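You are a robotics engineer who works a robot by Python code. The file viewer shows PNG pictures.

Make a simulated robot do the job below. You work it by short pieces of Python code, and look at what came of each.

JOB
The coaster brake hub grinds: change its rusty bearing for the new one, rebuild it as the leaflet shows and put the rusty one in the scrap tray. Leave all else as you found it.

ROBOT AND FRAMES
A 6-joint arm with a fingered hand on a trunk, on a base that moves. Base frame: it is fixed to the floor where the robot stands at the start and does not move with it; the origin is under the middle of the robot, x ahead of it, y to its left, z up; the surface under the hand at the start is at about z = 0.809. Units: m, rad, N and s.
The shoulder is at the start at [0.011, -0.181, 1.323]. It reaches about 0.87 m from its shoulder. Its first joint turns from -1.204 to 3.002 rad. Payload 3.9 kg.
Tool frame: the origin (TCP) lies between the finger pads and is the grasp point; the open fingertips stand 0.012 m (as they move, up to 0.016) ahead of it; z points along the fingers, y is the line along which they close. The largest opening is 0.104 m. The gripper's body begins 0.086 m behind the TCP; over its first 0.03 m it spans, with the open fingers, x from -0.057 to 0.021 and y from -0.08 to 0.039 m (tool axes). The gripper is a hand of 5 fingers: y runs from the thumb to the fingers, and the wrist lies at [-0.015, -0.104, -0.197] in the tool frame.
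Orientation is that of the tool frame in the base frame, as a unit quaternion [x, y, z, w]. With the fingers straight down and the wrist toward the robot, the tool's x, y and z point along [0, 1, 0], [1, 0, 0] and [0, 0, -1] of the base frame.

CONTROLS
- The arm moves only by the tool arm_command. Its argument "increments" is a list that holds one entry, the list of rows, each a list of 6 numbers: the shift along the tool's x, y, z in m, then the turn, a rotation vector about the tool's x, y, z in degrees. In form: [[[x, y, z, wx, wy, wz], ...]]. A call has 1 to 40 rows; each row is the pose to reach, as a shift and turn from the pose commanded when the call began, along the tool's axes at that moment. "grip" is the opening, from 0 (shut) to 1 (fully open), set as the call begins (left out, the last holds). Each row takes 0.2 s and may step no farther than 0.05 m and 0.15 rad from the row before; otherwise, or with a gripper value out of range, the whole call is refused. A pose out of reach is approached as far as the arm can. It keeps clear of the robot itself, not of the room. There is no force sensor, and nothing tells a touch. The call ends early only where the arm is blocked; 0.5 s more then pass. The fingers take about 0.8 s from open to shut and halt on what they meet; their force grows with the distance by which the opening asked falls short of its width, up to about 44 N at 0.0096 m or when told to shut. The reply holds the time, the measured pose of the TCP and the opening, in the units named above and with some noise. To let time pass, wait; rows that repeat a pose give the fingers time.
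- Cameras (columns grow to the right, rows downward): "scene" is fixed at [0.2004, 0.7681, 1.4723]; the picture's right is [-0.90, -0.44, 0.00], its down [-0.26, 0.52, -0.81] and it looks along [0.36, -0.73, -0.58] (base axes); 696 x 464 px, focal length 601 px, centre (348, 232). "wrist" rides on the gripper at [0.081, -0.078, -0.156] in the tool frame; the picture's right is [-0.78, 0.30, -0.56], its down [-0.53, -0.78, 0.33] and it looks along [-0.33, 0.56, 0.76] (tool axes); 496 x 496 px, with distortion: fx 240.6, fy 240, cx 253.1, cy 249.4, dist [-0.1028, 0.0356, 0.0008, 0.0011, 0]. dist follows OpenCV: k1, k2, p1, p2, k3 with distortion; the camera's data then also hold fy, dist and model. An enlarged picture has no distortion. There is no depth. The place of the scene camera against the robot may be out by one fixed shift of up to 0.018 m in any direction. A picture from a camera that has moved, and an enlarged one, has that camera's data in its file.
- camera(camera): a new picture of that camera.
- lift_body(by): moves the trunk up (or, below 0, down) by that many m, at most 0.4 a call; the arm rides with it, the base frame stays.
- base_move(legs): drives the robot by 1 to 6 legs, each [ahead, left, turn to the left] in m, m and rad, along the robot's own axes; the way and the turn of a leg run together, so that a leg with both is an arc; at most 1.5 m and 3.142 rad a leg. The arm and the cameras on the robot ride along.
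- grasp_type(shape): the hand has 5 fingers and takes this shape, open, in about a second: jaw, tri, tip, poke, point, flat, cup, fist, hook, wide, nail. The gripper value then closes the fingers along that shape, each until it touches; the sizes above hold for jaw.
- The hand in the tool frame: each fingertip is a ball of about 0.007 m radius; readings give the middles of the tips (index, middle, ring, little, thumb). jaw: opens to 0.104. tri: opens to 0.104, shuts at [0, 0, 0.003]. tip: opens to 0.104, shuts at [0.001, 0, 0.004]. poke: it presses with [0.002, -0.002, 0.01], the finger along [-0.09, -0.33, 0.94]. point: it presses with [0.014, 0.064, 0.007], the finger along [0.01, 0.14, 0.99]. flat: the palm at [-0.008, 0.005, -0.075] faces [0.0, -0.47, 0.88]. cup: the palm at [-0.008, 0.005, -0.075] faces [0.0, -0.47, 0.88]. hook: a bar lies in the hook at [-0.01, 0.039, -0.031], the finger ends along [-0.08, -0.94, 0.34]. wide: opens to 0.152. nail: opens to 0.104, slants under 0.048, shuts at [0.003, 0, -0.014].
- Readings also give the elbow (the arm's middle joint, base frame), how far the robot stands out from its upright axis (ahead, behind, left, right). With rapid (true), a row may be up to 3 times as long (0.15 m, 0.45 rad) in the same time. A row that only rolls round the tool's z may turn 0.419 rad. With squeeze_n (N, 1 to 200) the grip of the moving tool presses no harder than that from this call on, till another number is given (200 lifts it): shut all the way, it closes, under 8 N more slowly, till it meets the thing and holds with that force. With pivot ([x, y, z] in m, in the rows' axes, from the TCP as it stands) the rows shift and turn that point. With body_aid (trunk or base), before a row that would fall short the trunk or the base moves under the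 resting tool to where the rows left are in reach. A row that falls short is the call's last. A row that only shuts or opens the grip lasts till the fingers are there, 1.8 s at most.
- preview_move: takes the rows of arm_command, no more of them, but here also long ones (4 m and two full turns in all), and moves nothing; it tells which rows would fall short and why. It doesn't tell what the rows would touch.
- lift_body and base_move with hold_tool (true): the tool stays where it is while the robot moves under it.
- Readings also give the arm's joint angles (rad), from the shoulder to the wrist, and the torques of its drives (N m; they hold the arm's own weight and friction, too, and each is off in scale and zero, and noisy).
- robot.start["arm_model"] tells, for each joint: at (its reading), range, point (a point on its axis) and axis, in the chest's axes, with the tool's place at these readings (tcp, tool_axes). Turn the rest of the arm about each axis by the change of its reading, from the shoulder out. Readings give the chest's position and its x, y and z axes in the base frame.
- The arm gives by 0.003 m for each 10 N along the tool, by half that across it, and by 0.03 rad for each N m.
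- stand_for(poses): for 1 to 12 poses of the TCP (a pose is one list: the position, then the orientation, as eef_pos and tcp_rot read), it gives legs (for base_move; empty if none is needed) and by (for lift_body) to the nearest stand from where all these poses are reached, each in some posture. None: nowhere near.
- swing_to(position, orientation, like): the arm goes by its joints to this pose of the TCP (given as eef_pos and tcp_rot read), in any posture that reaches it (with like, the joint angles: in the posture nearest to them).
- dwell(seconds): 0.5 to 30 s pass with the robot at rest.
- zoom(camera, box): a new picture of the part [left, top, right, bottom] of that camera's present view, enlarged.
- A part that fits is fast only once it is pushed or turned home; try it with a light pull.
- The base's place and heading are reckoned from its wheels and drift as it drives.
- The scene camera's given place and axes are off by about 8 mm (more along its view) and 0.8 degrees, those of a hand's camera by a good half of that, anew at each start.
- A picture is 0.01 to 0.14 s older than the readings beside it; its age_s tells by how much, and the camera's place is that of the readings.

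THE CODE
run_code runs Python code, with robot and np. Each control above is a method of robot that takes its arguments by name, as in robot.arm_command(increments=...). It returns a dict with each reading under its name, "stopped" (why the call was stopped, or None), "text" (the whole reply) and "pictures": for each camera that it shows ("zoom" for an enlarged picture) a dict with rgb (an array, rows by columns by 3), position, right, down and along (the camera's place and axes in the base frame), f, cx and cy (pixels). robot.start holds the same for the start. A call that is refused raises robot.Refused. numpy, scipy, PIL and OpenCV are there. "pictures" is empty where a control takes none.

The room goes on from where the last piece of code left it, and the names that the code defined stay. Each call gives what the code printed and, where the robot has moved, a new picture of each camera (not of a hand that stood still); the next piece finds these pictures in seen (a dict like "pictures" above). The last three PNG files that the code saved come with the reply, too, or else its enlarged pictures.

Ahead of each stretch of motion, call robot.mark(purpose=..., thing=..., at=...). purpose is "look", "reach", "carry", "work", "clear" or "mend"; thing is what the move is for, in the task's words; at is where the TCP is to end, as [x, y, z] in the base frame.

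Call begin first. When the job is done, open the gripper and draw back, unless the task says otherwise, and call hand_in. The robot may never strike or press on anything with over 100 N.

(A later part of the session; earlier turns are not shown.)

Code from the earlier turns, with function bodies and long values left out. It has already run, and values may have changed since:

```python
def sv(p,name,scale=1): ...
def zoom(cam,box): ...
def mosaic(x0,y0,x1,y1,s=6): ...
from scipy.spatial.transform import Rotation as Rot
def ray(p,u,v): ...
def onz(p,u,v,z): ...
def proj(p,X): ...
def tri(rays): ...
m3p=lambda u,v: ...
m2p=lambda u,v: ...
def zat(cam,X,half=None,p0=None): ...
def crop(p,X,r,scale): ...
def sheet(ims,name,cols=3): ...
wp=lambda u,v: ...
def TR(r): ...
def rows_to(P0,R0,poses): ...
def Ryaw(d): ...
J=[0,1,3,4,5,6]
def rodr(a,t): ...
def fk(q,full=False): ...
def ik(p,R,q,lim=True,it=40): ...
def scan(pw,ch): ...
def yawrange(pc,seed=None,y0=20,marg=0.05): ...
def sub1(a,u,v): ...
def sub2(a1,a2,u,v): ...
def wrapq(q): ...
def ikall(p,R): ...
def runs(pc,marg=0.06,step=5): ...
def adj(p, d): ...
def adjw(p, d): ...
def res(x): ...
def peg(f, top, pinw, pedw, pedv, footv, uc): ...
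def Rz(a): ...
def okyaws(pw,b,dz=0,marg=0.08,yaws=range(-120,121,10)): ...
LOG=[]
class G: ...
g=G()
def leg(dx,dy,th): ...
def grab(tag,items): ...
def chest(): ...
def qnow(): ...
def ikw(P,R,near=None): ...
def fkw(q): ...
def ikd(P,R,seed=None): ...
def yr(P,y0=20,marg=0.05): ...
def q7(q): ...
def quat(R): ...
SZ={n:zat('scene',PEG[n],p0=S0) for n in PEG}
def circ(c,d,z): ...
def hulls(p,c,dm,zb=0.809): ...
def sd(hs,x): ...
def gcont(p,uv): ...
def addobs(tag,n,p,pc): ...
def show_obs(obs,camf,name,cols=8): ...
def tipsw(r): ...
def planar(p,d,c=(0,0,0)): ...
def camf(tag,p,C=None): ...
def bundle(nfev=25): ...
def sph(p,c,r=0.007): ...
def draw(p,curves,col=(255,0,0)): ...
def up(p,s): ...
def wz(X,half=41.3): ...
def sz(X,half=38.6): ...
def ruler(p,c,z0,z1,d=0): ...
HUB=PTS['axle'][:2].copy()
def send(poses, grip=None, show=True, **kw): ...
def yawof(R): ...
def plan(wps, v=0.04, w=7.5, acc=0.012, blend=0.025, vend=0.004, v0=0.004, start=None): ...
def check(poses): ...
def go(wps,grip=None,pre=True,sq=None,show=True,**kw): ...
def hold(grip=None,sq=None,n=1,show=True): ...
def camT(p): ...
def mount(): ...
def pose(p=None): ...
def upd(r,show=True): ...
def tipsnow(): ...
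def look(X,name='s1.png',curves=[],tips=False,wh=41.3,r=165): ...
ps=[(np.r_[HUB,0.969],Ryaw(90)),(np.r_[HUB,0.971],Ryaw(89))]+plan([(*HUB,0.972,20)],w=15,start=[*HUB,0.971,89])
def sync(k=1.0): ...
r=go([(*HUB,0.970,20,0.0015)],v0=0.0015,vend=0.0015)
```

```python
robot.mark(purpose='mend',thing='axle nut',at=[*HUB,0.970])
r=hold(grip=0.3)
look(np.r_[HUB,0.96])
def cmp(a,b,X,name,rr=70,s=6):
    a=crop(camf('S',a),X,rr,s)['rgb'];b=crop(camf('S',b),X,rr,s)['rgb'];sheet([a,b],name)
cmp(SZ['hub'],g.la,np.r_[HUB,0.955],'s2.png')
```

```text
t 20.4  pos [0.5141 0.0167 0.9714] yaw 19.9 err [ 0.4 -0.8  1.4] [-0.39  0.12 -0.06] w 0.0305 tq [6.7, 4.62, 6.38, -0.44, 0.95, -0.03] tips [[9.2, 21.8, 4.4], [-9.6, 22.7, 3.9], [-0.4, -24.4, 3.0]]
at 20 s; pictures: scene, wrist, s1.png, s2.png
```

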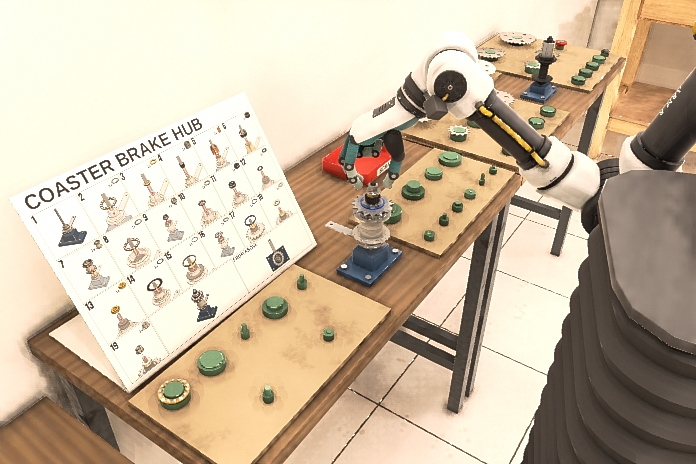

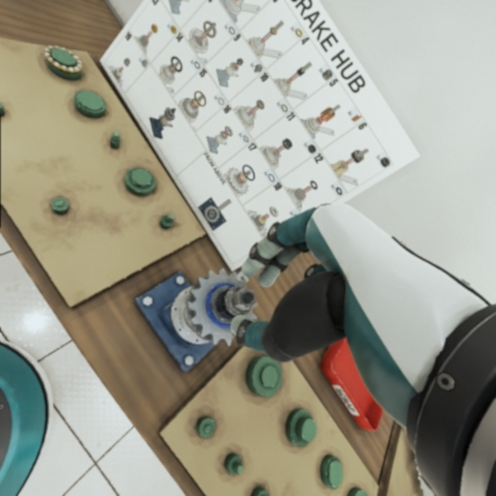

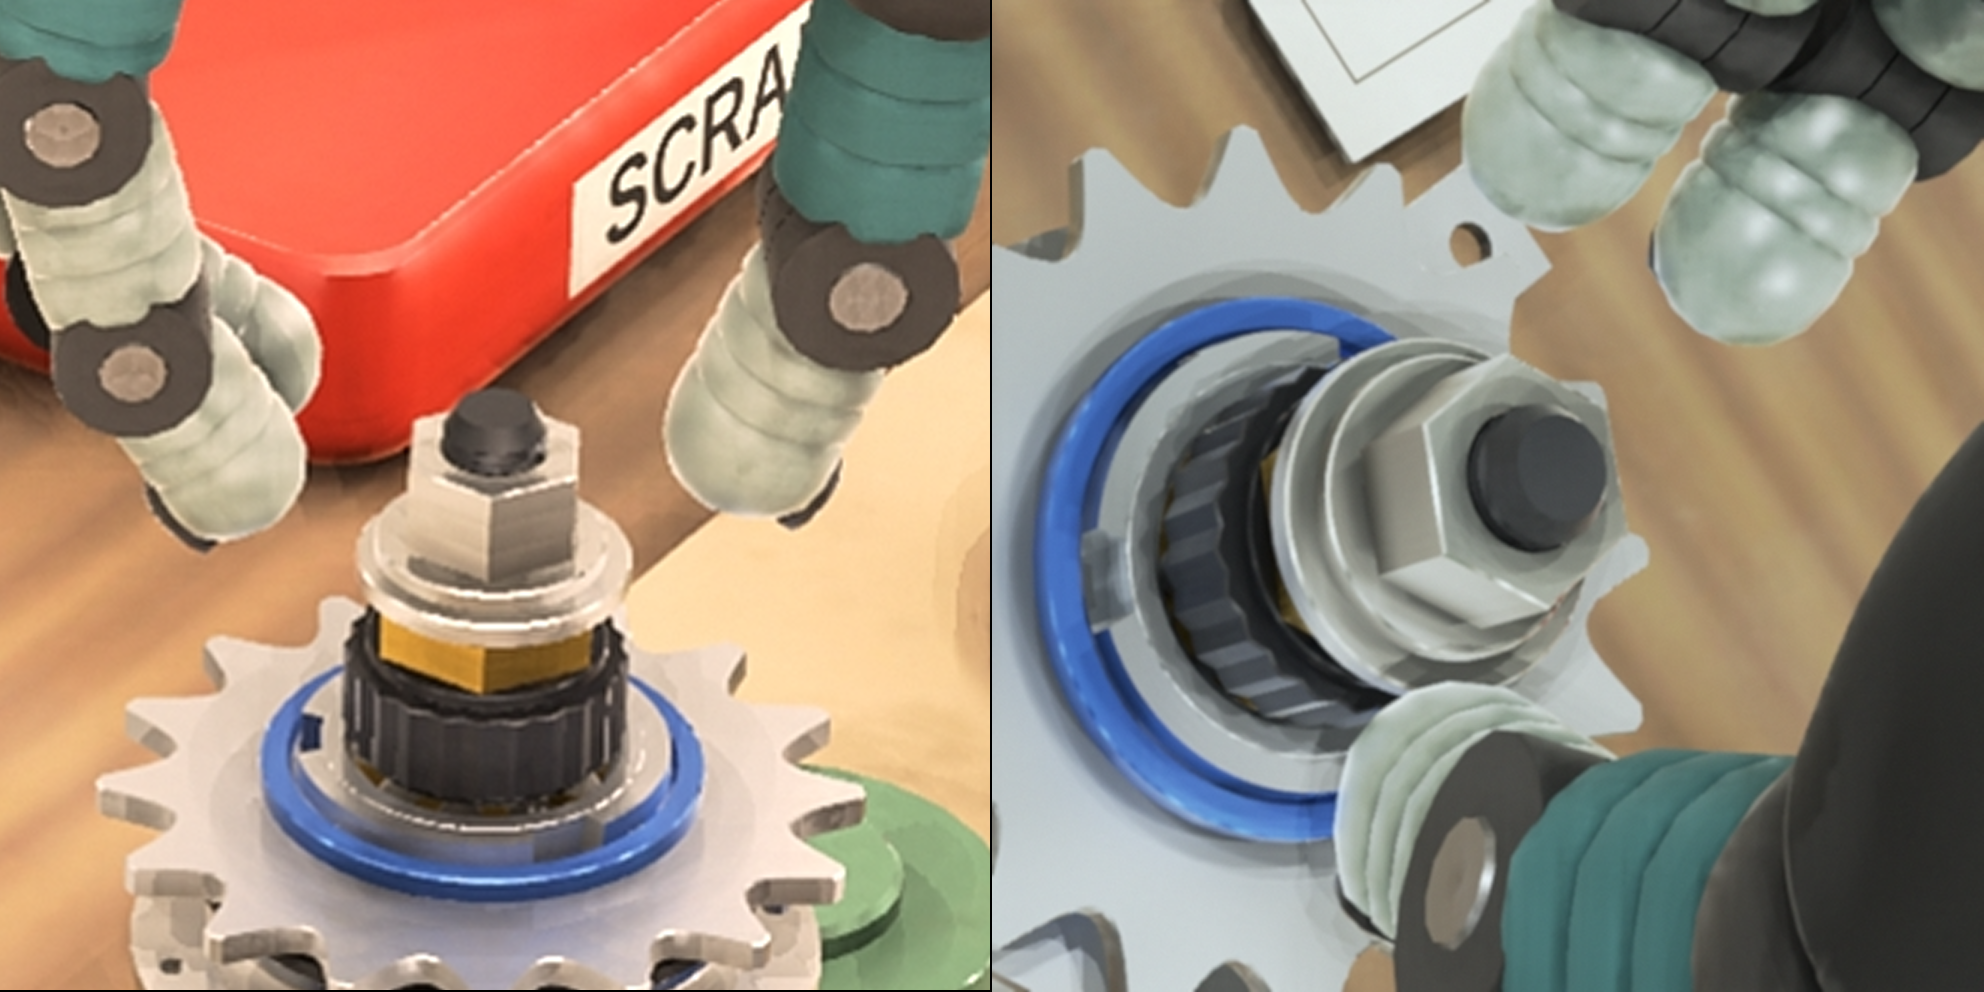

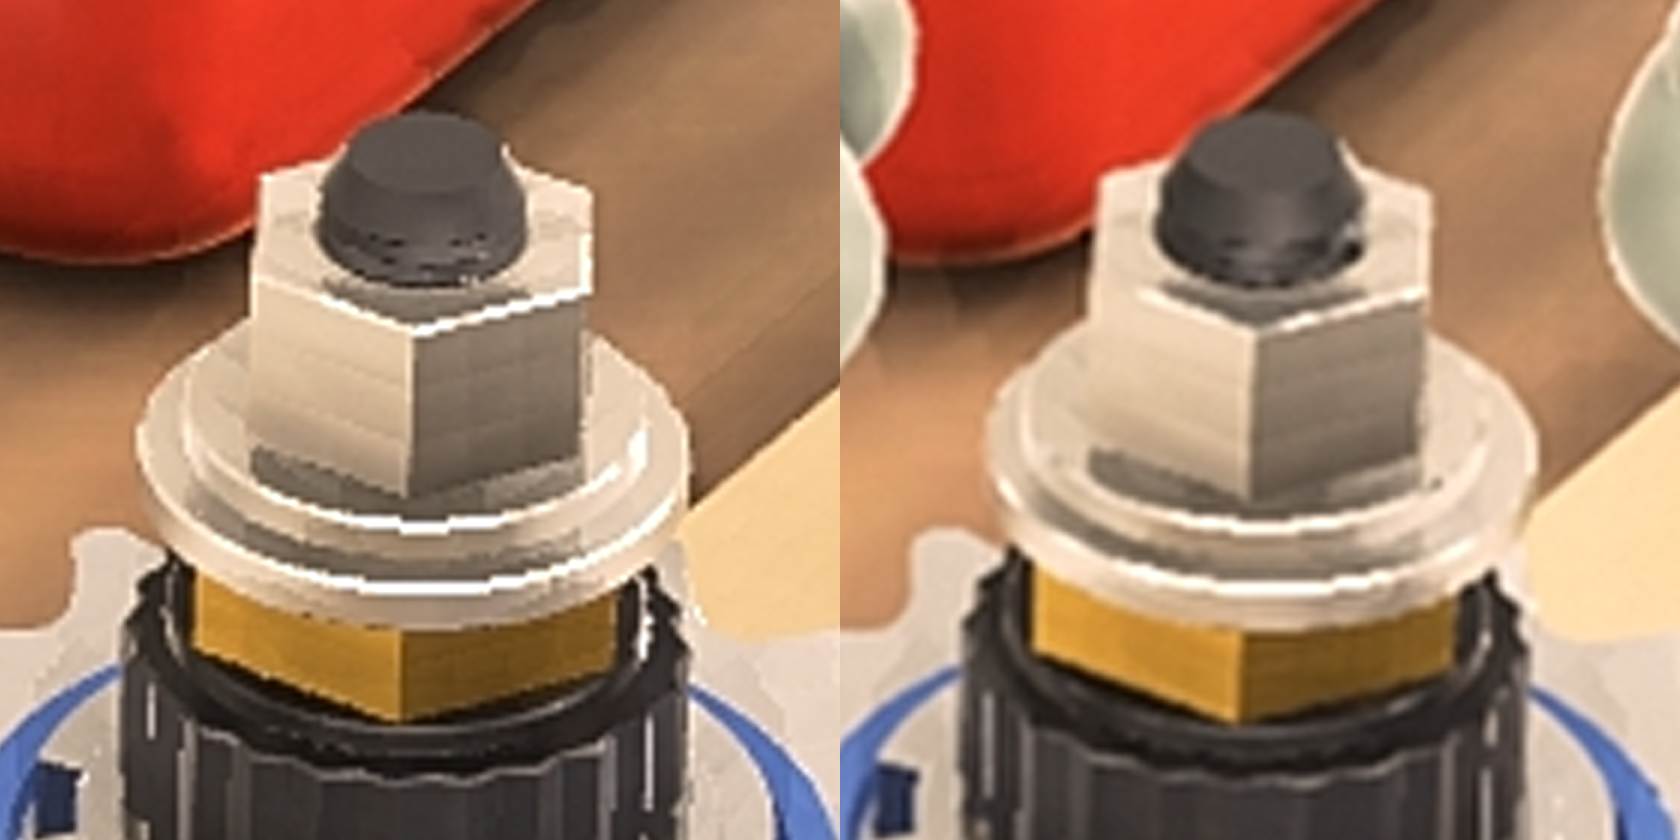

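```python
g.P=g.P-np.array([-0.0014,0.0015,-0.0001]);g.R=Rot.from_rotvec(-np.radians([0.49,0.06,0.01])).as_matrix()@g.R
robot.mark(purpose='reach',thing='axle nut',at=[*HUB,0.9645])
r=robot.grasp_type(shape='tip');upd(r)
r=go([(*HUB,0.9645,20,0.002)],grip=0.24,v0=0.002,vend=0.002)
print(r['fingertips'])
look(np.r_[HUB,0.96],tips=True)
```

```text
t 21.3  pos [0.5142 0.0168 0.9713] yaw 19.9 err [-0.9  0.8  1.2] [ 0.09  0.2  -0.06] w 0.0953 tq [6.73, 4.51, 7.1, -0.55, 0.86, -0.06] tips [[0.5, 54.7, 2.9], [-8.9, -4.5, -43.8], [-0.3, -58.6, 2.0]]
t 23.0  pos [0.5122 0.0182 0.9658] yaw 20.0 err [-1.5  0.7  1.3] [ 0.17 -0.09 -0.01] w 0.0337 tq [6.61, 3.74, 6.76, -0.53, 0.9, -0.04] tips [[0.6, 22.2, 4.1], [-8.9, -3.5, -46.4], [0.2, -25.2, 3.2]]
[[0.0006, 0.0222, 0.0041], [-0.0089, -0.0035, -0.0464], [-0.0249, -0.0068, -0.0553], [-0.0358, -0.009, -0.0618], [0.0002, -0.0252, 0.0032]]
at 23 s; pictures: scene, wrist, s1.png
```

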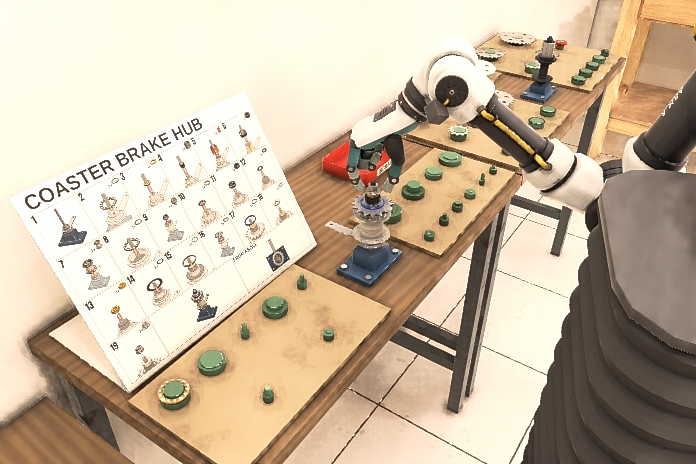

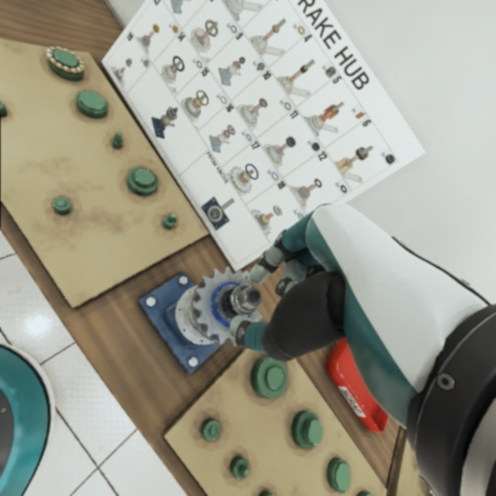

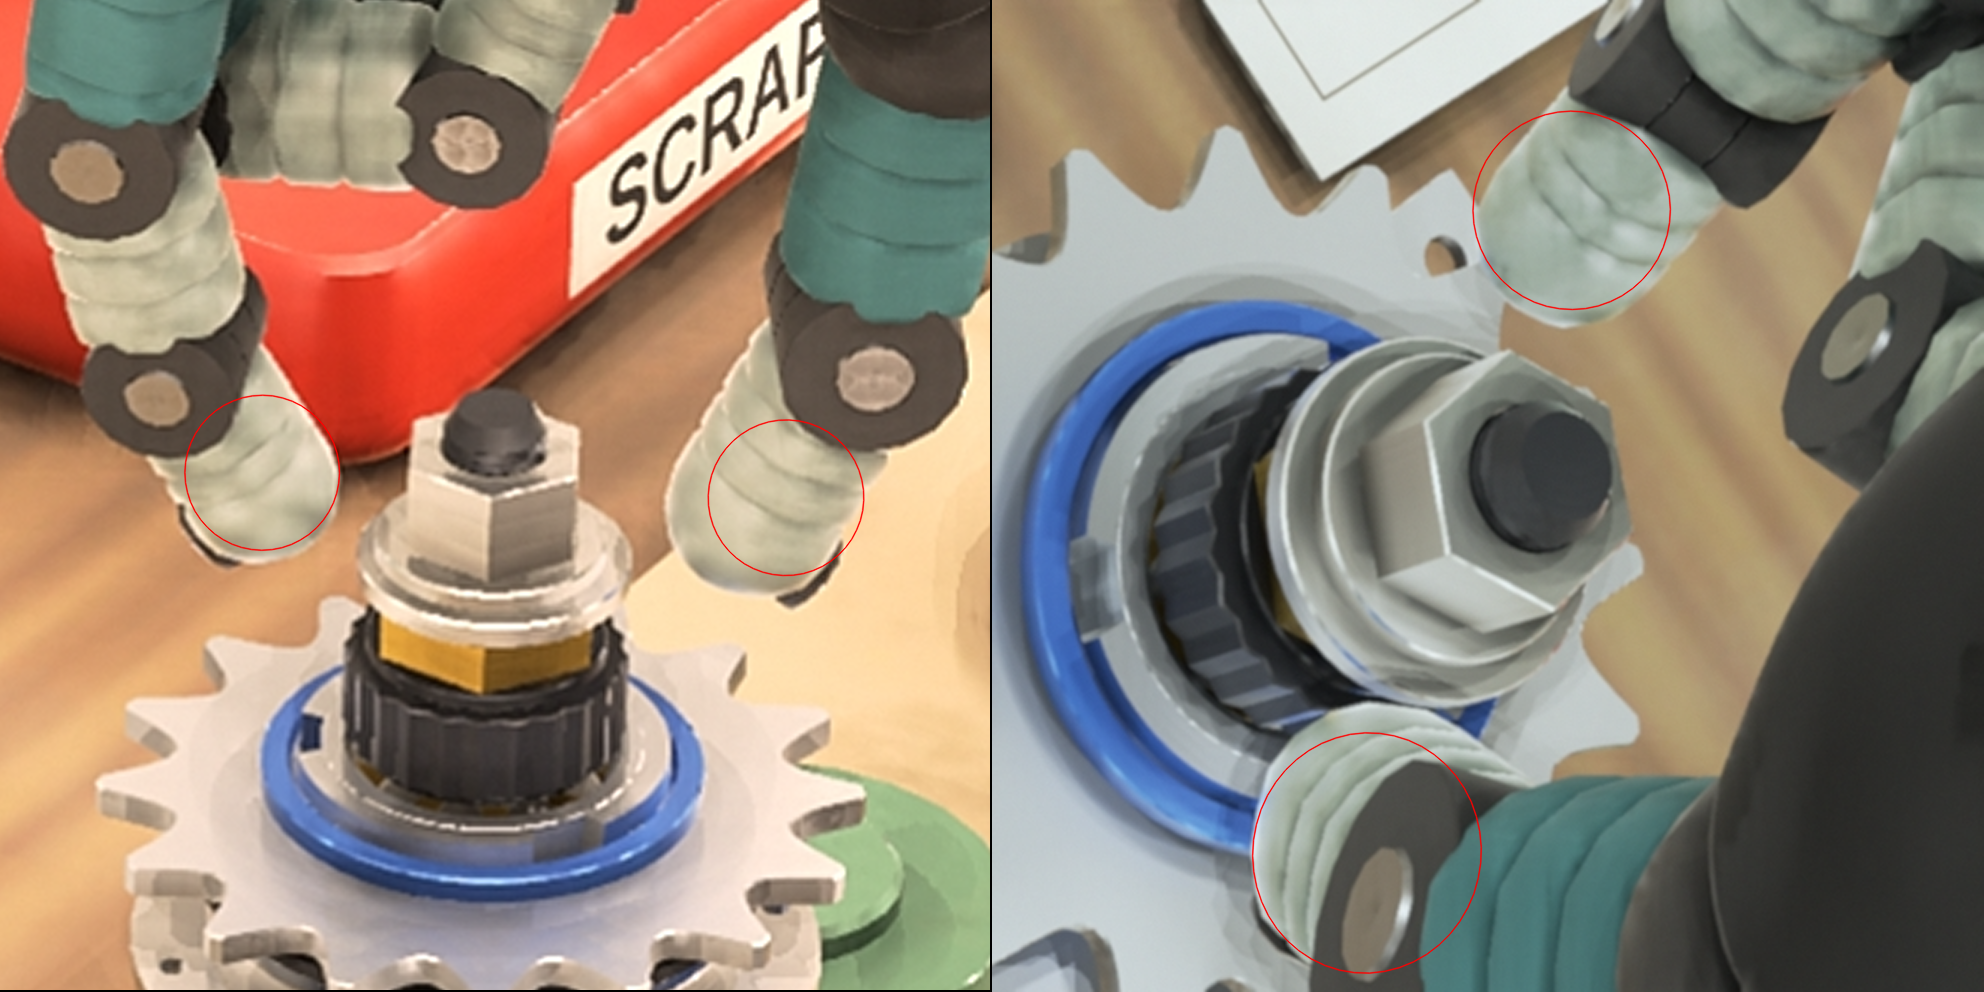

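```python
C=np.r_[HUB+[0.0008,-0.0004],0.9632]
r=send([(C,Ryaw(20))]*4,grip=0.0,squeeze_n=20)
look(np.r_[HUB,0.96],'s1.png')
```

```text
t 24.5  pos [0.5146 0.0178 0.9655] yaw 20.0 err [0.1 0.7 2.3] [ 0.29 -0.16  0.02] w 0.0142 tq [5.72, 4.55, 5.65, -0.37, 0.43, -0.08] tips [[1.3, 10.5, 3.3], [-8.8, -4.3, -51.0], [0.3, -15.5, 2.6]]
at 24 s; pictures: scene, wrist, s1.png
```

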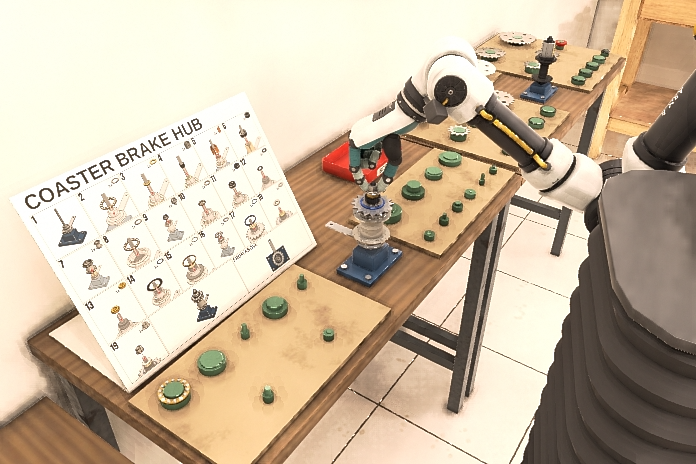

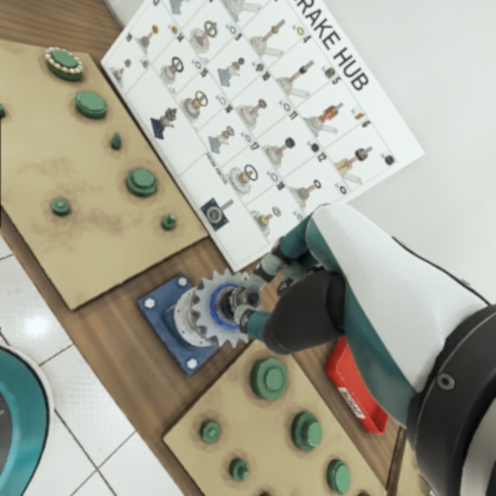

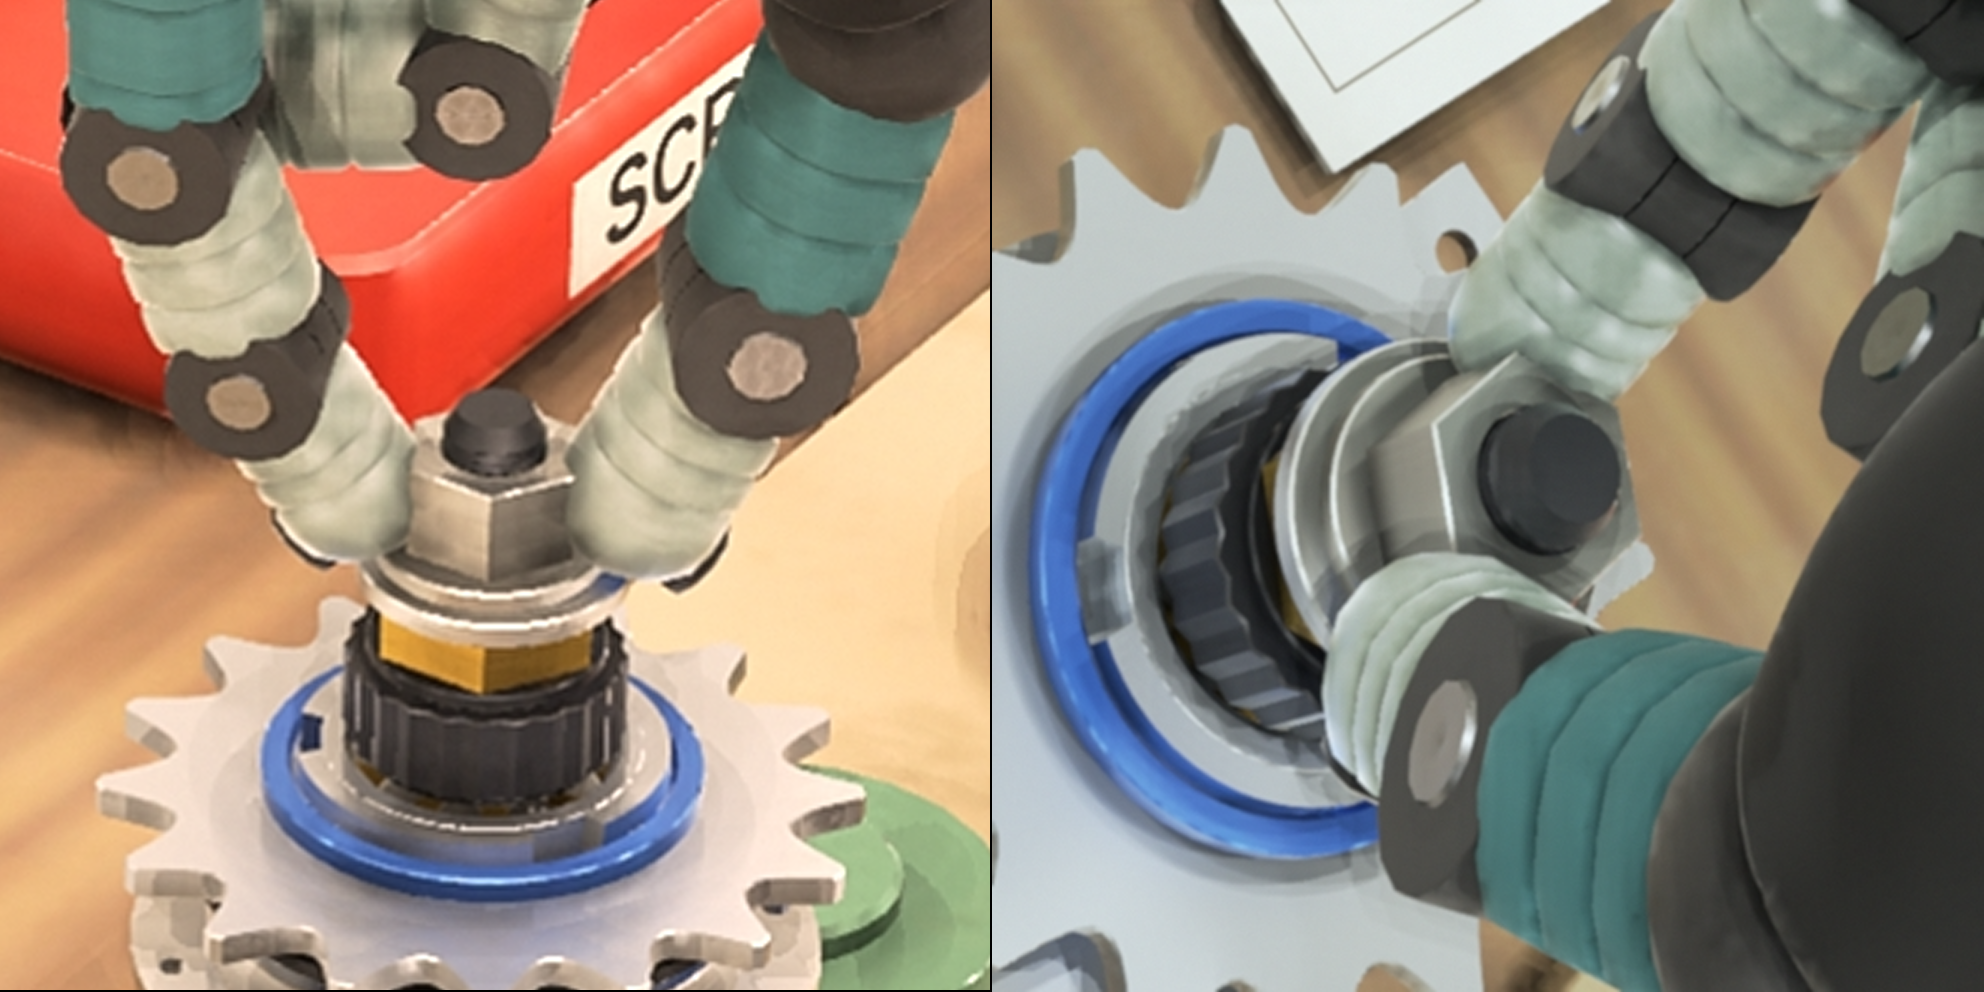

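```python
robot.mark(purpose='work',thing='axle nut',at=C.tolist())
r=go([(*C,40)],w=5,v0=0.02,vend=0.02)
look(np.r_[HUB,0.96],'s1.png')
```

```text
t 26.0  pos [0.5116 0.0224 0.9634] yaw 40.1 err [-2.9  5.3  0.2] [ 0.53 -0.02  0.06] w 0.0085 tq [6.83, 12.71, 4.65, -2.74, 1.28, -0.35] tips [[0.8, 9.4, 3.8], [-8.9, -1.9, -57.6], [0.7, -12.7, 1.5]]
at 26 s; pictures: scene, wrist, s1.png
```

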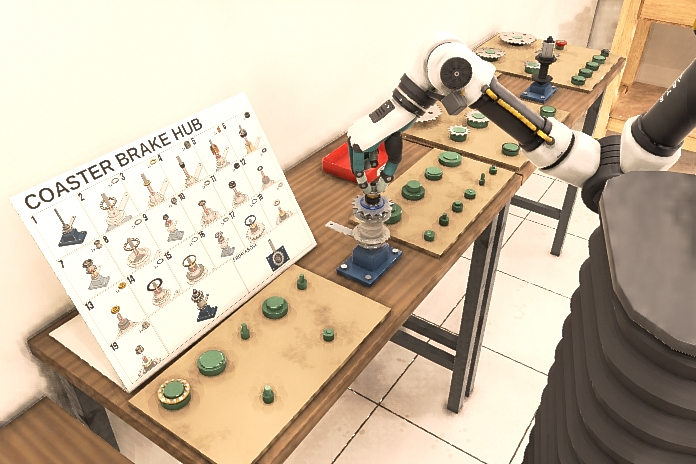

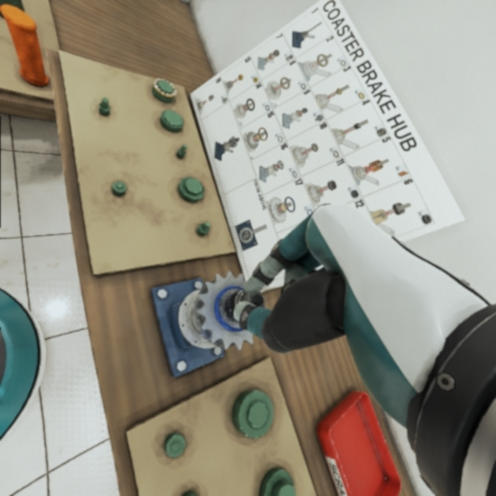

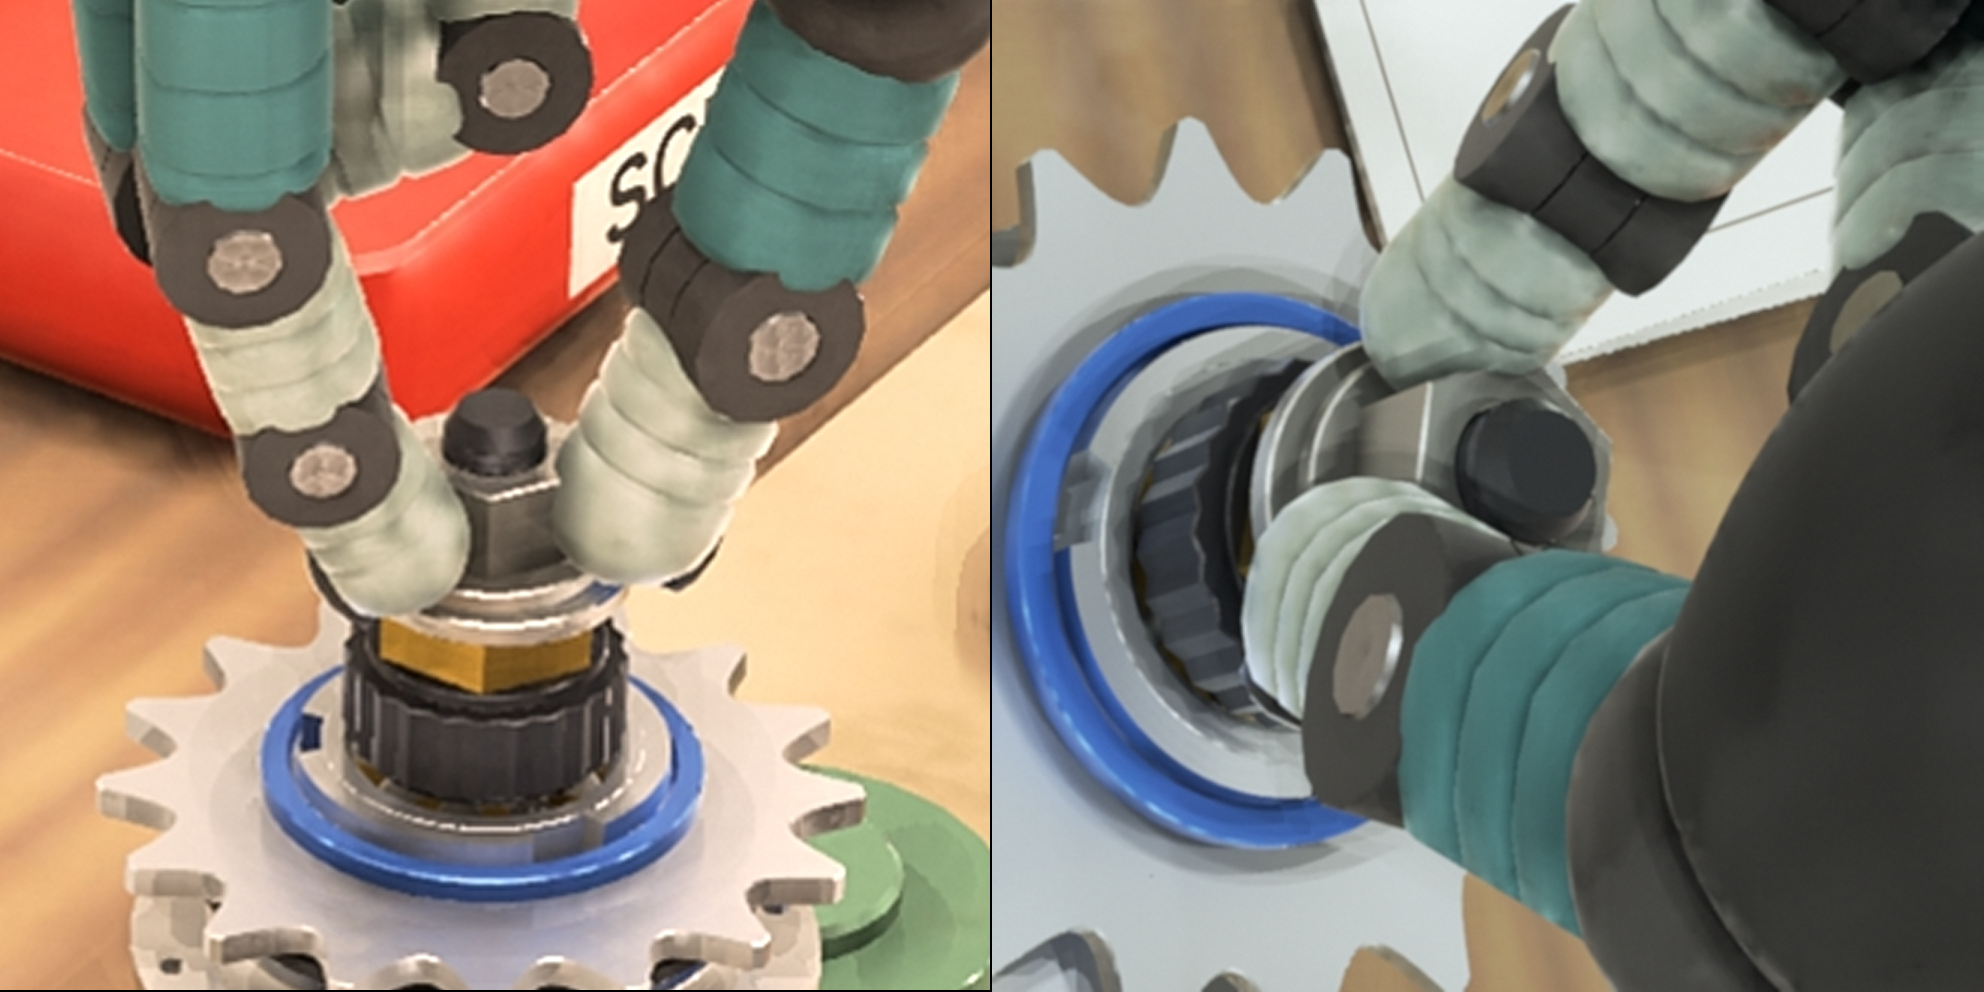

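```python
def wrench(tq,tq0):
    c,A=chest();p,R,ps,ax=fk(qnow(),True)
    Jm=np.vstack([np.cross(ax,p-ps).T,ax.T])
    w=np.array([1/0.8,1/0.8,1/0.5,1/0.08,1/0.08,1/0.04])
    d=(np.array(tq)[J]-np.array(tq0)[J])*w
    M=np.vstack([Jm.T[:,[0,1,2,5]]*w[:,None]])
    F=np.linalg.lstsq(M,d,rcond=None)[0]
    return np.r_[A@F[:3],F[3]]  # force that the hand exerts (N), twist about z (Nm)
tq0=LOG[-3]['joint torques']
print('during twist',wrench(g.r['joint torques'],tq0))
robot.mark(purpose='mend',thing='axle nut',at=C.tolist())
C=np.r_[HUB+[0.0006,-0.0004],0.9642]
r=send([(C,Ryaw(38)),(C,Ryaw(32)),(C,Ryaw(25)),(C,Ryaw(20))],grip=0.2)
tq0=r['joint torques']
r=hold(grip=0.0,sq=15)
print(wrench(g.r['joint torques'],tq0))
look(np.r_[HUB,0.96],'s1.png')
```

```text
during twist [ 6.9051 -8.1048 -2.4655 -0.0945]
t 27.4  pos [0.5138 0.0185 0.9633] yaw 20.1 err [-0.5  1.4 -0.9] [ 0.36 -0.07  0.06] w 0.0229 tq [6.52, 4.37, 6.92, -0.44, 0.98, -0.11] tips [[0.3, 18.2, 3.7], [-8.6, -4.0, -47.5], [0.2, -18.1, 2.9]]
t 28.5  pos [0.5142 0.018  0.9652] yaw 20.2 err [-0.2  0.9  1. ] [ 0.32 -0.18  0.19] w 0.013 tq [5.57, 4.65, 6.28, -0.3, 0.46, -0.08] tips [[1.2, 11.0, 4.7], [-7.8, -4.4, -50.7], [0.5, -14.6, 3.0]]
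[-2.0409  0.1001 -1.3248 -0.0438]
at 29 s; pictures: scene, wrist, s1.png
```

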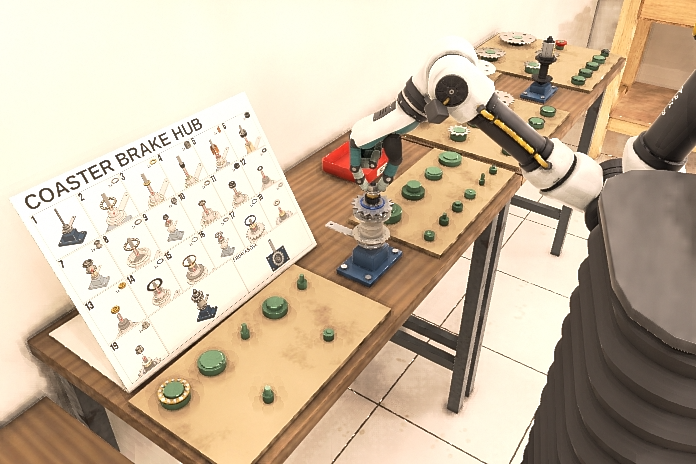

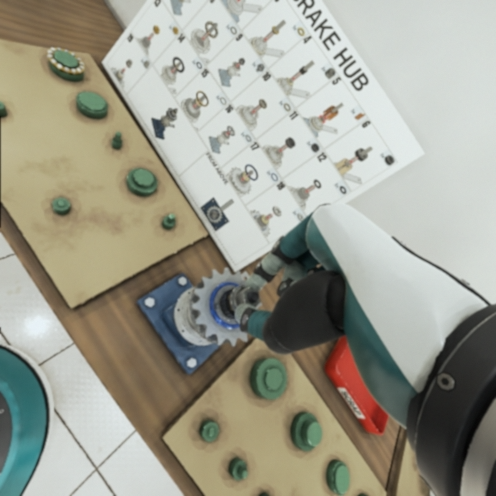

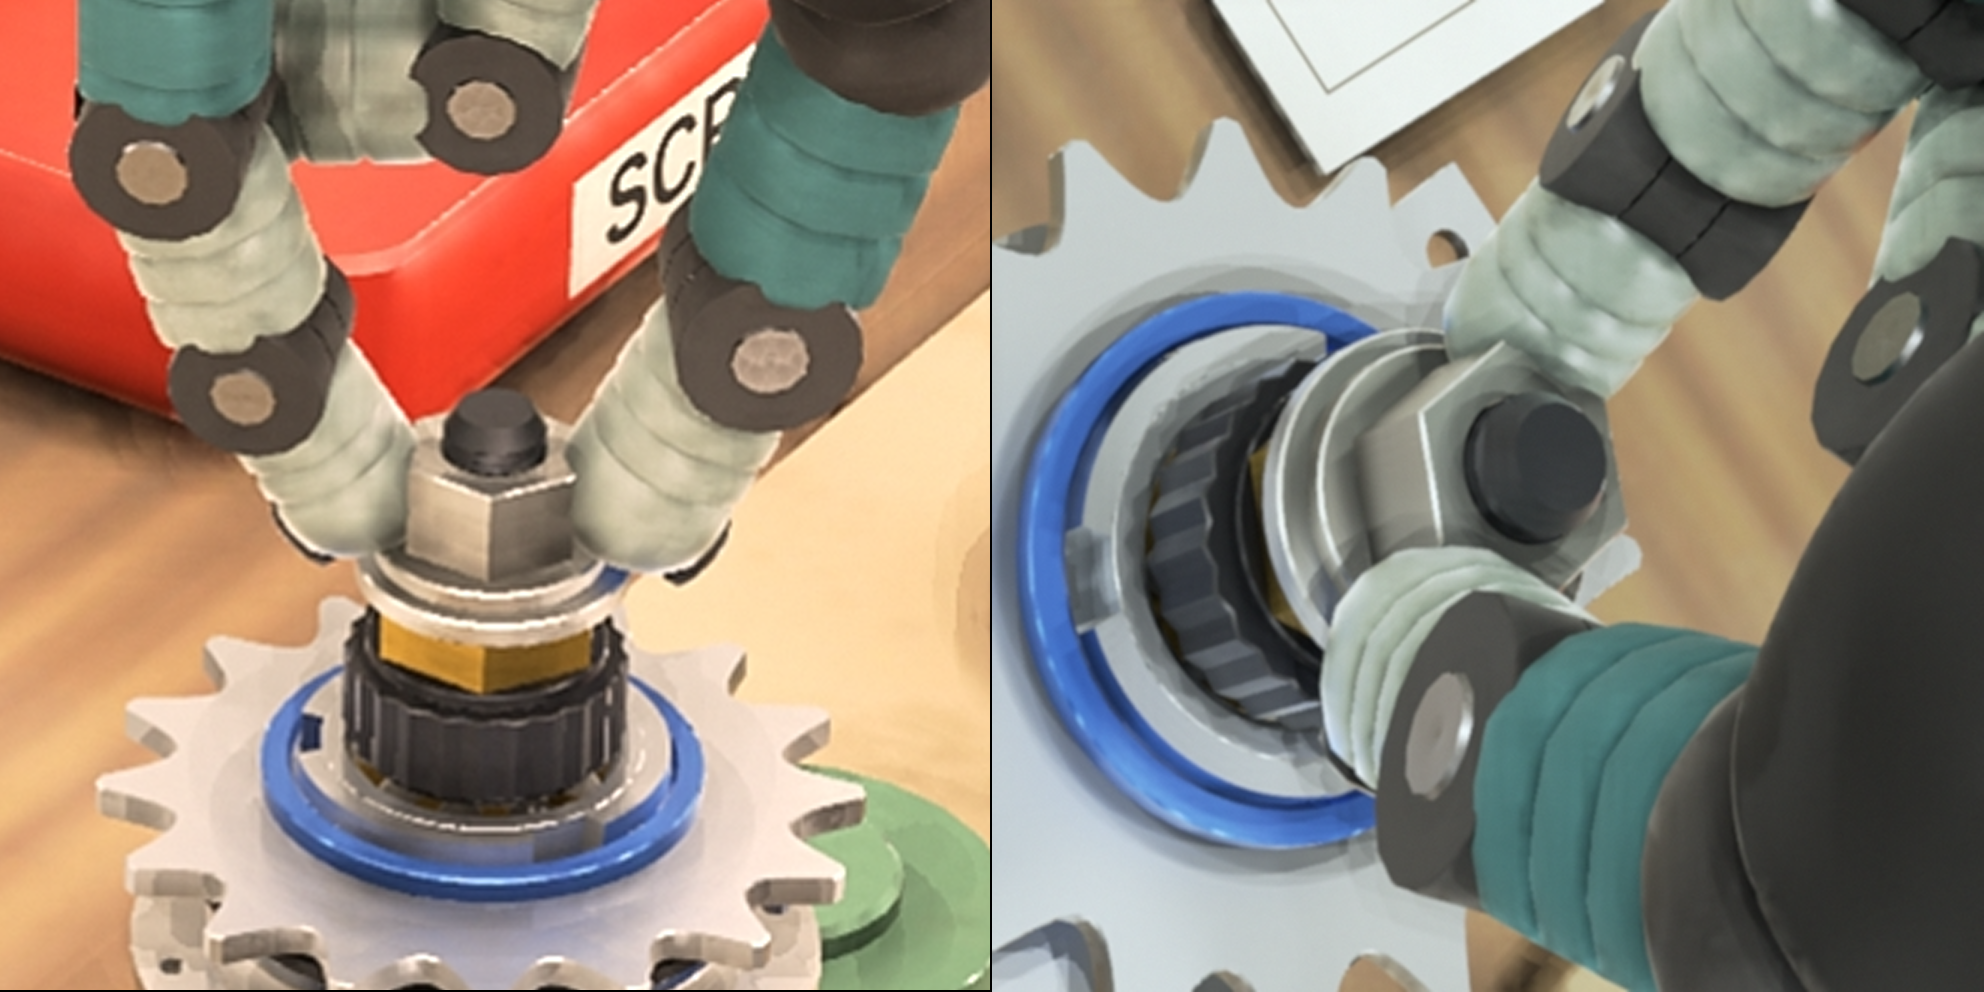

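```python
robot.mark(purpose='work',thing='axle nut',at=(C+[0,0,0.004]).tolist())
r=send([(C+[0,0,0.002],Ryaw(20)),(C+[0,0,0.004],Ryaw(20))])
print(wrench(g.r['joint torques'],tq0))
look(np.r_[HUB,0.96],'s1.png')
```

```text
t 29.5  pos [0.5126 0.0185 0.9664] yaw 20.2 err [-1.7  1.3 -1.8] [ 0.2  -0.03  0.23] w 0.0104 tq [8.53, 2.84, 8.99, -0.43, 1.52, 0.04] tips [[1.4, 10.2, 4.5], [-7.9, -2.0, -55.9], [0.6, -12.7, 3.3]]
[-0.4813  1.1133  5.3332 -0.0805]
at 29 s; pictures: scene, wrist, s1.png
```

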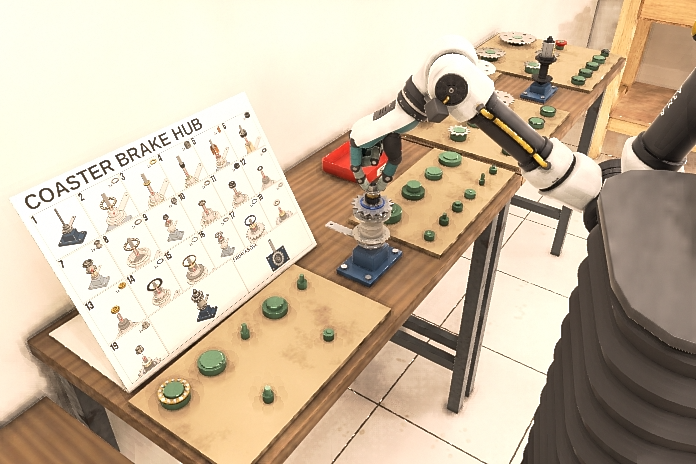

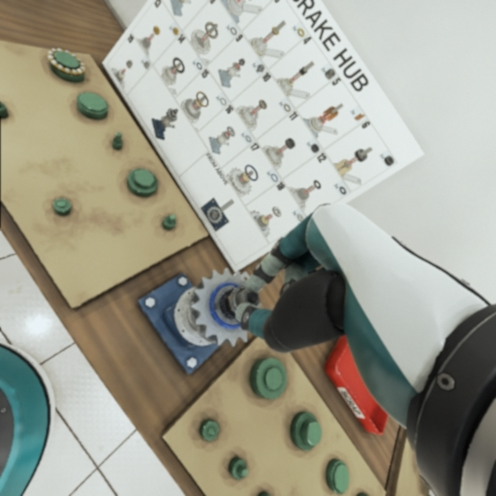

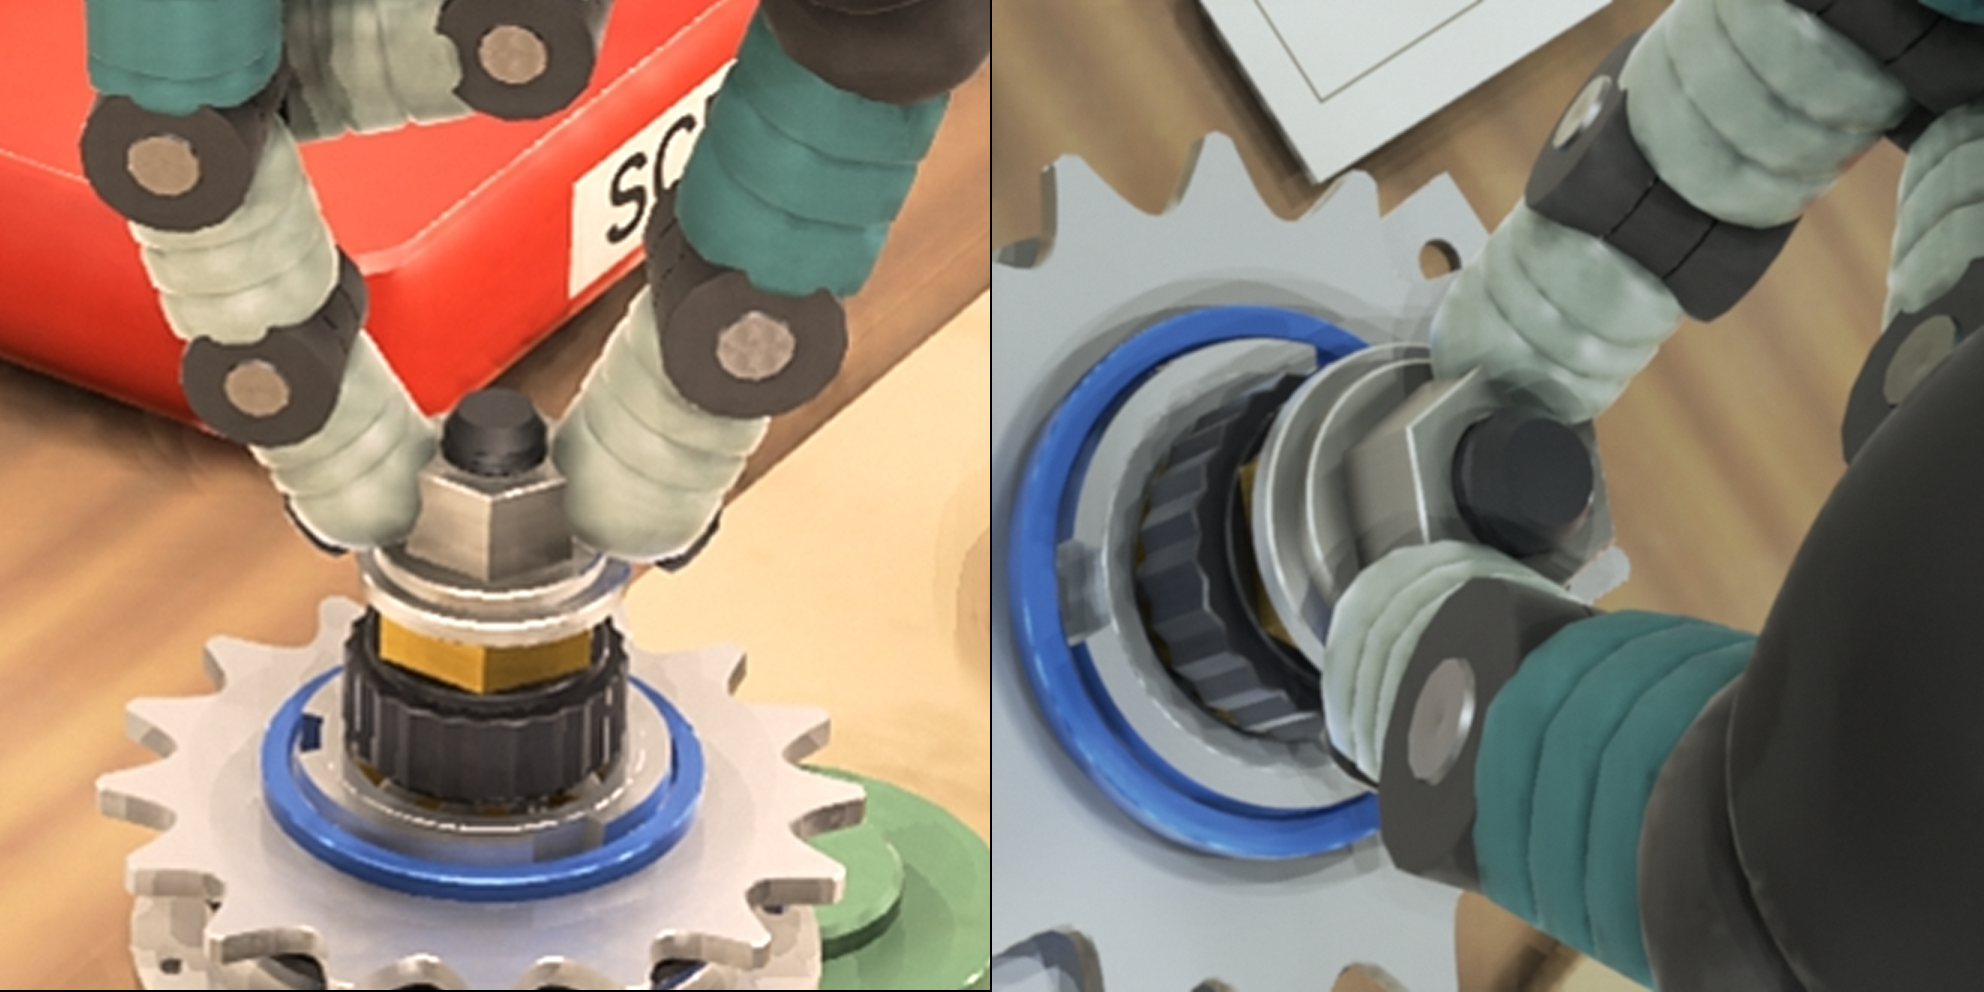

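```python
r=send([(C+[0,0,0.007],Ryaw(20))])
print(wrench(g.r['joint torques'],tq0))
look(np.r_[HUB,0.96],'s1.png')
```

```text
t 30.2  pos [0.5143 0.0183 0.9748] yaw 20.2 err [-0.   1.1  3.6] [ 0.41 -0.61  0.23] w 0.0085 tq [5.88, 4.16, 5.49, -0.31, 0.28, -0.01] tips [[2.4, 5.3, 1.3], [-8.0, -2.4, -59.1], [0.9, -7.9, 1.1]]
[-2.1063  0.1462 -2.7954 -0.1477]
at 30 s; pictures: scene, wrist, s1.png
```

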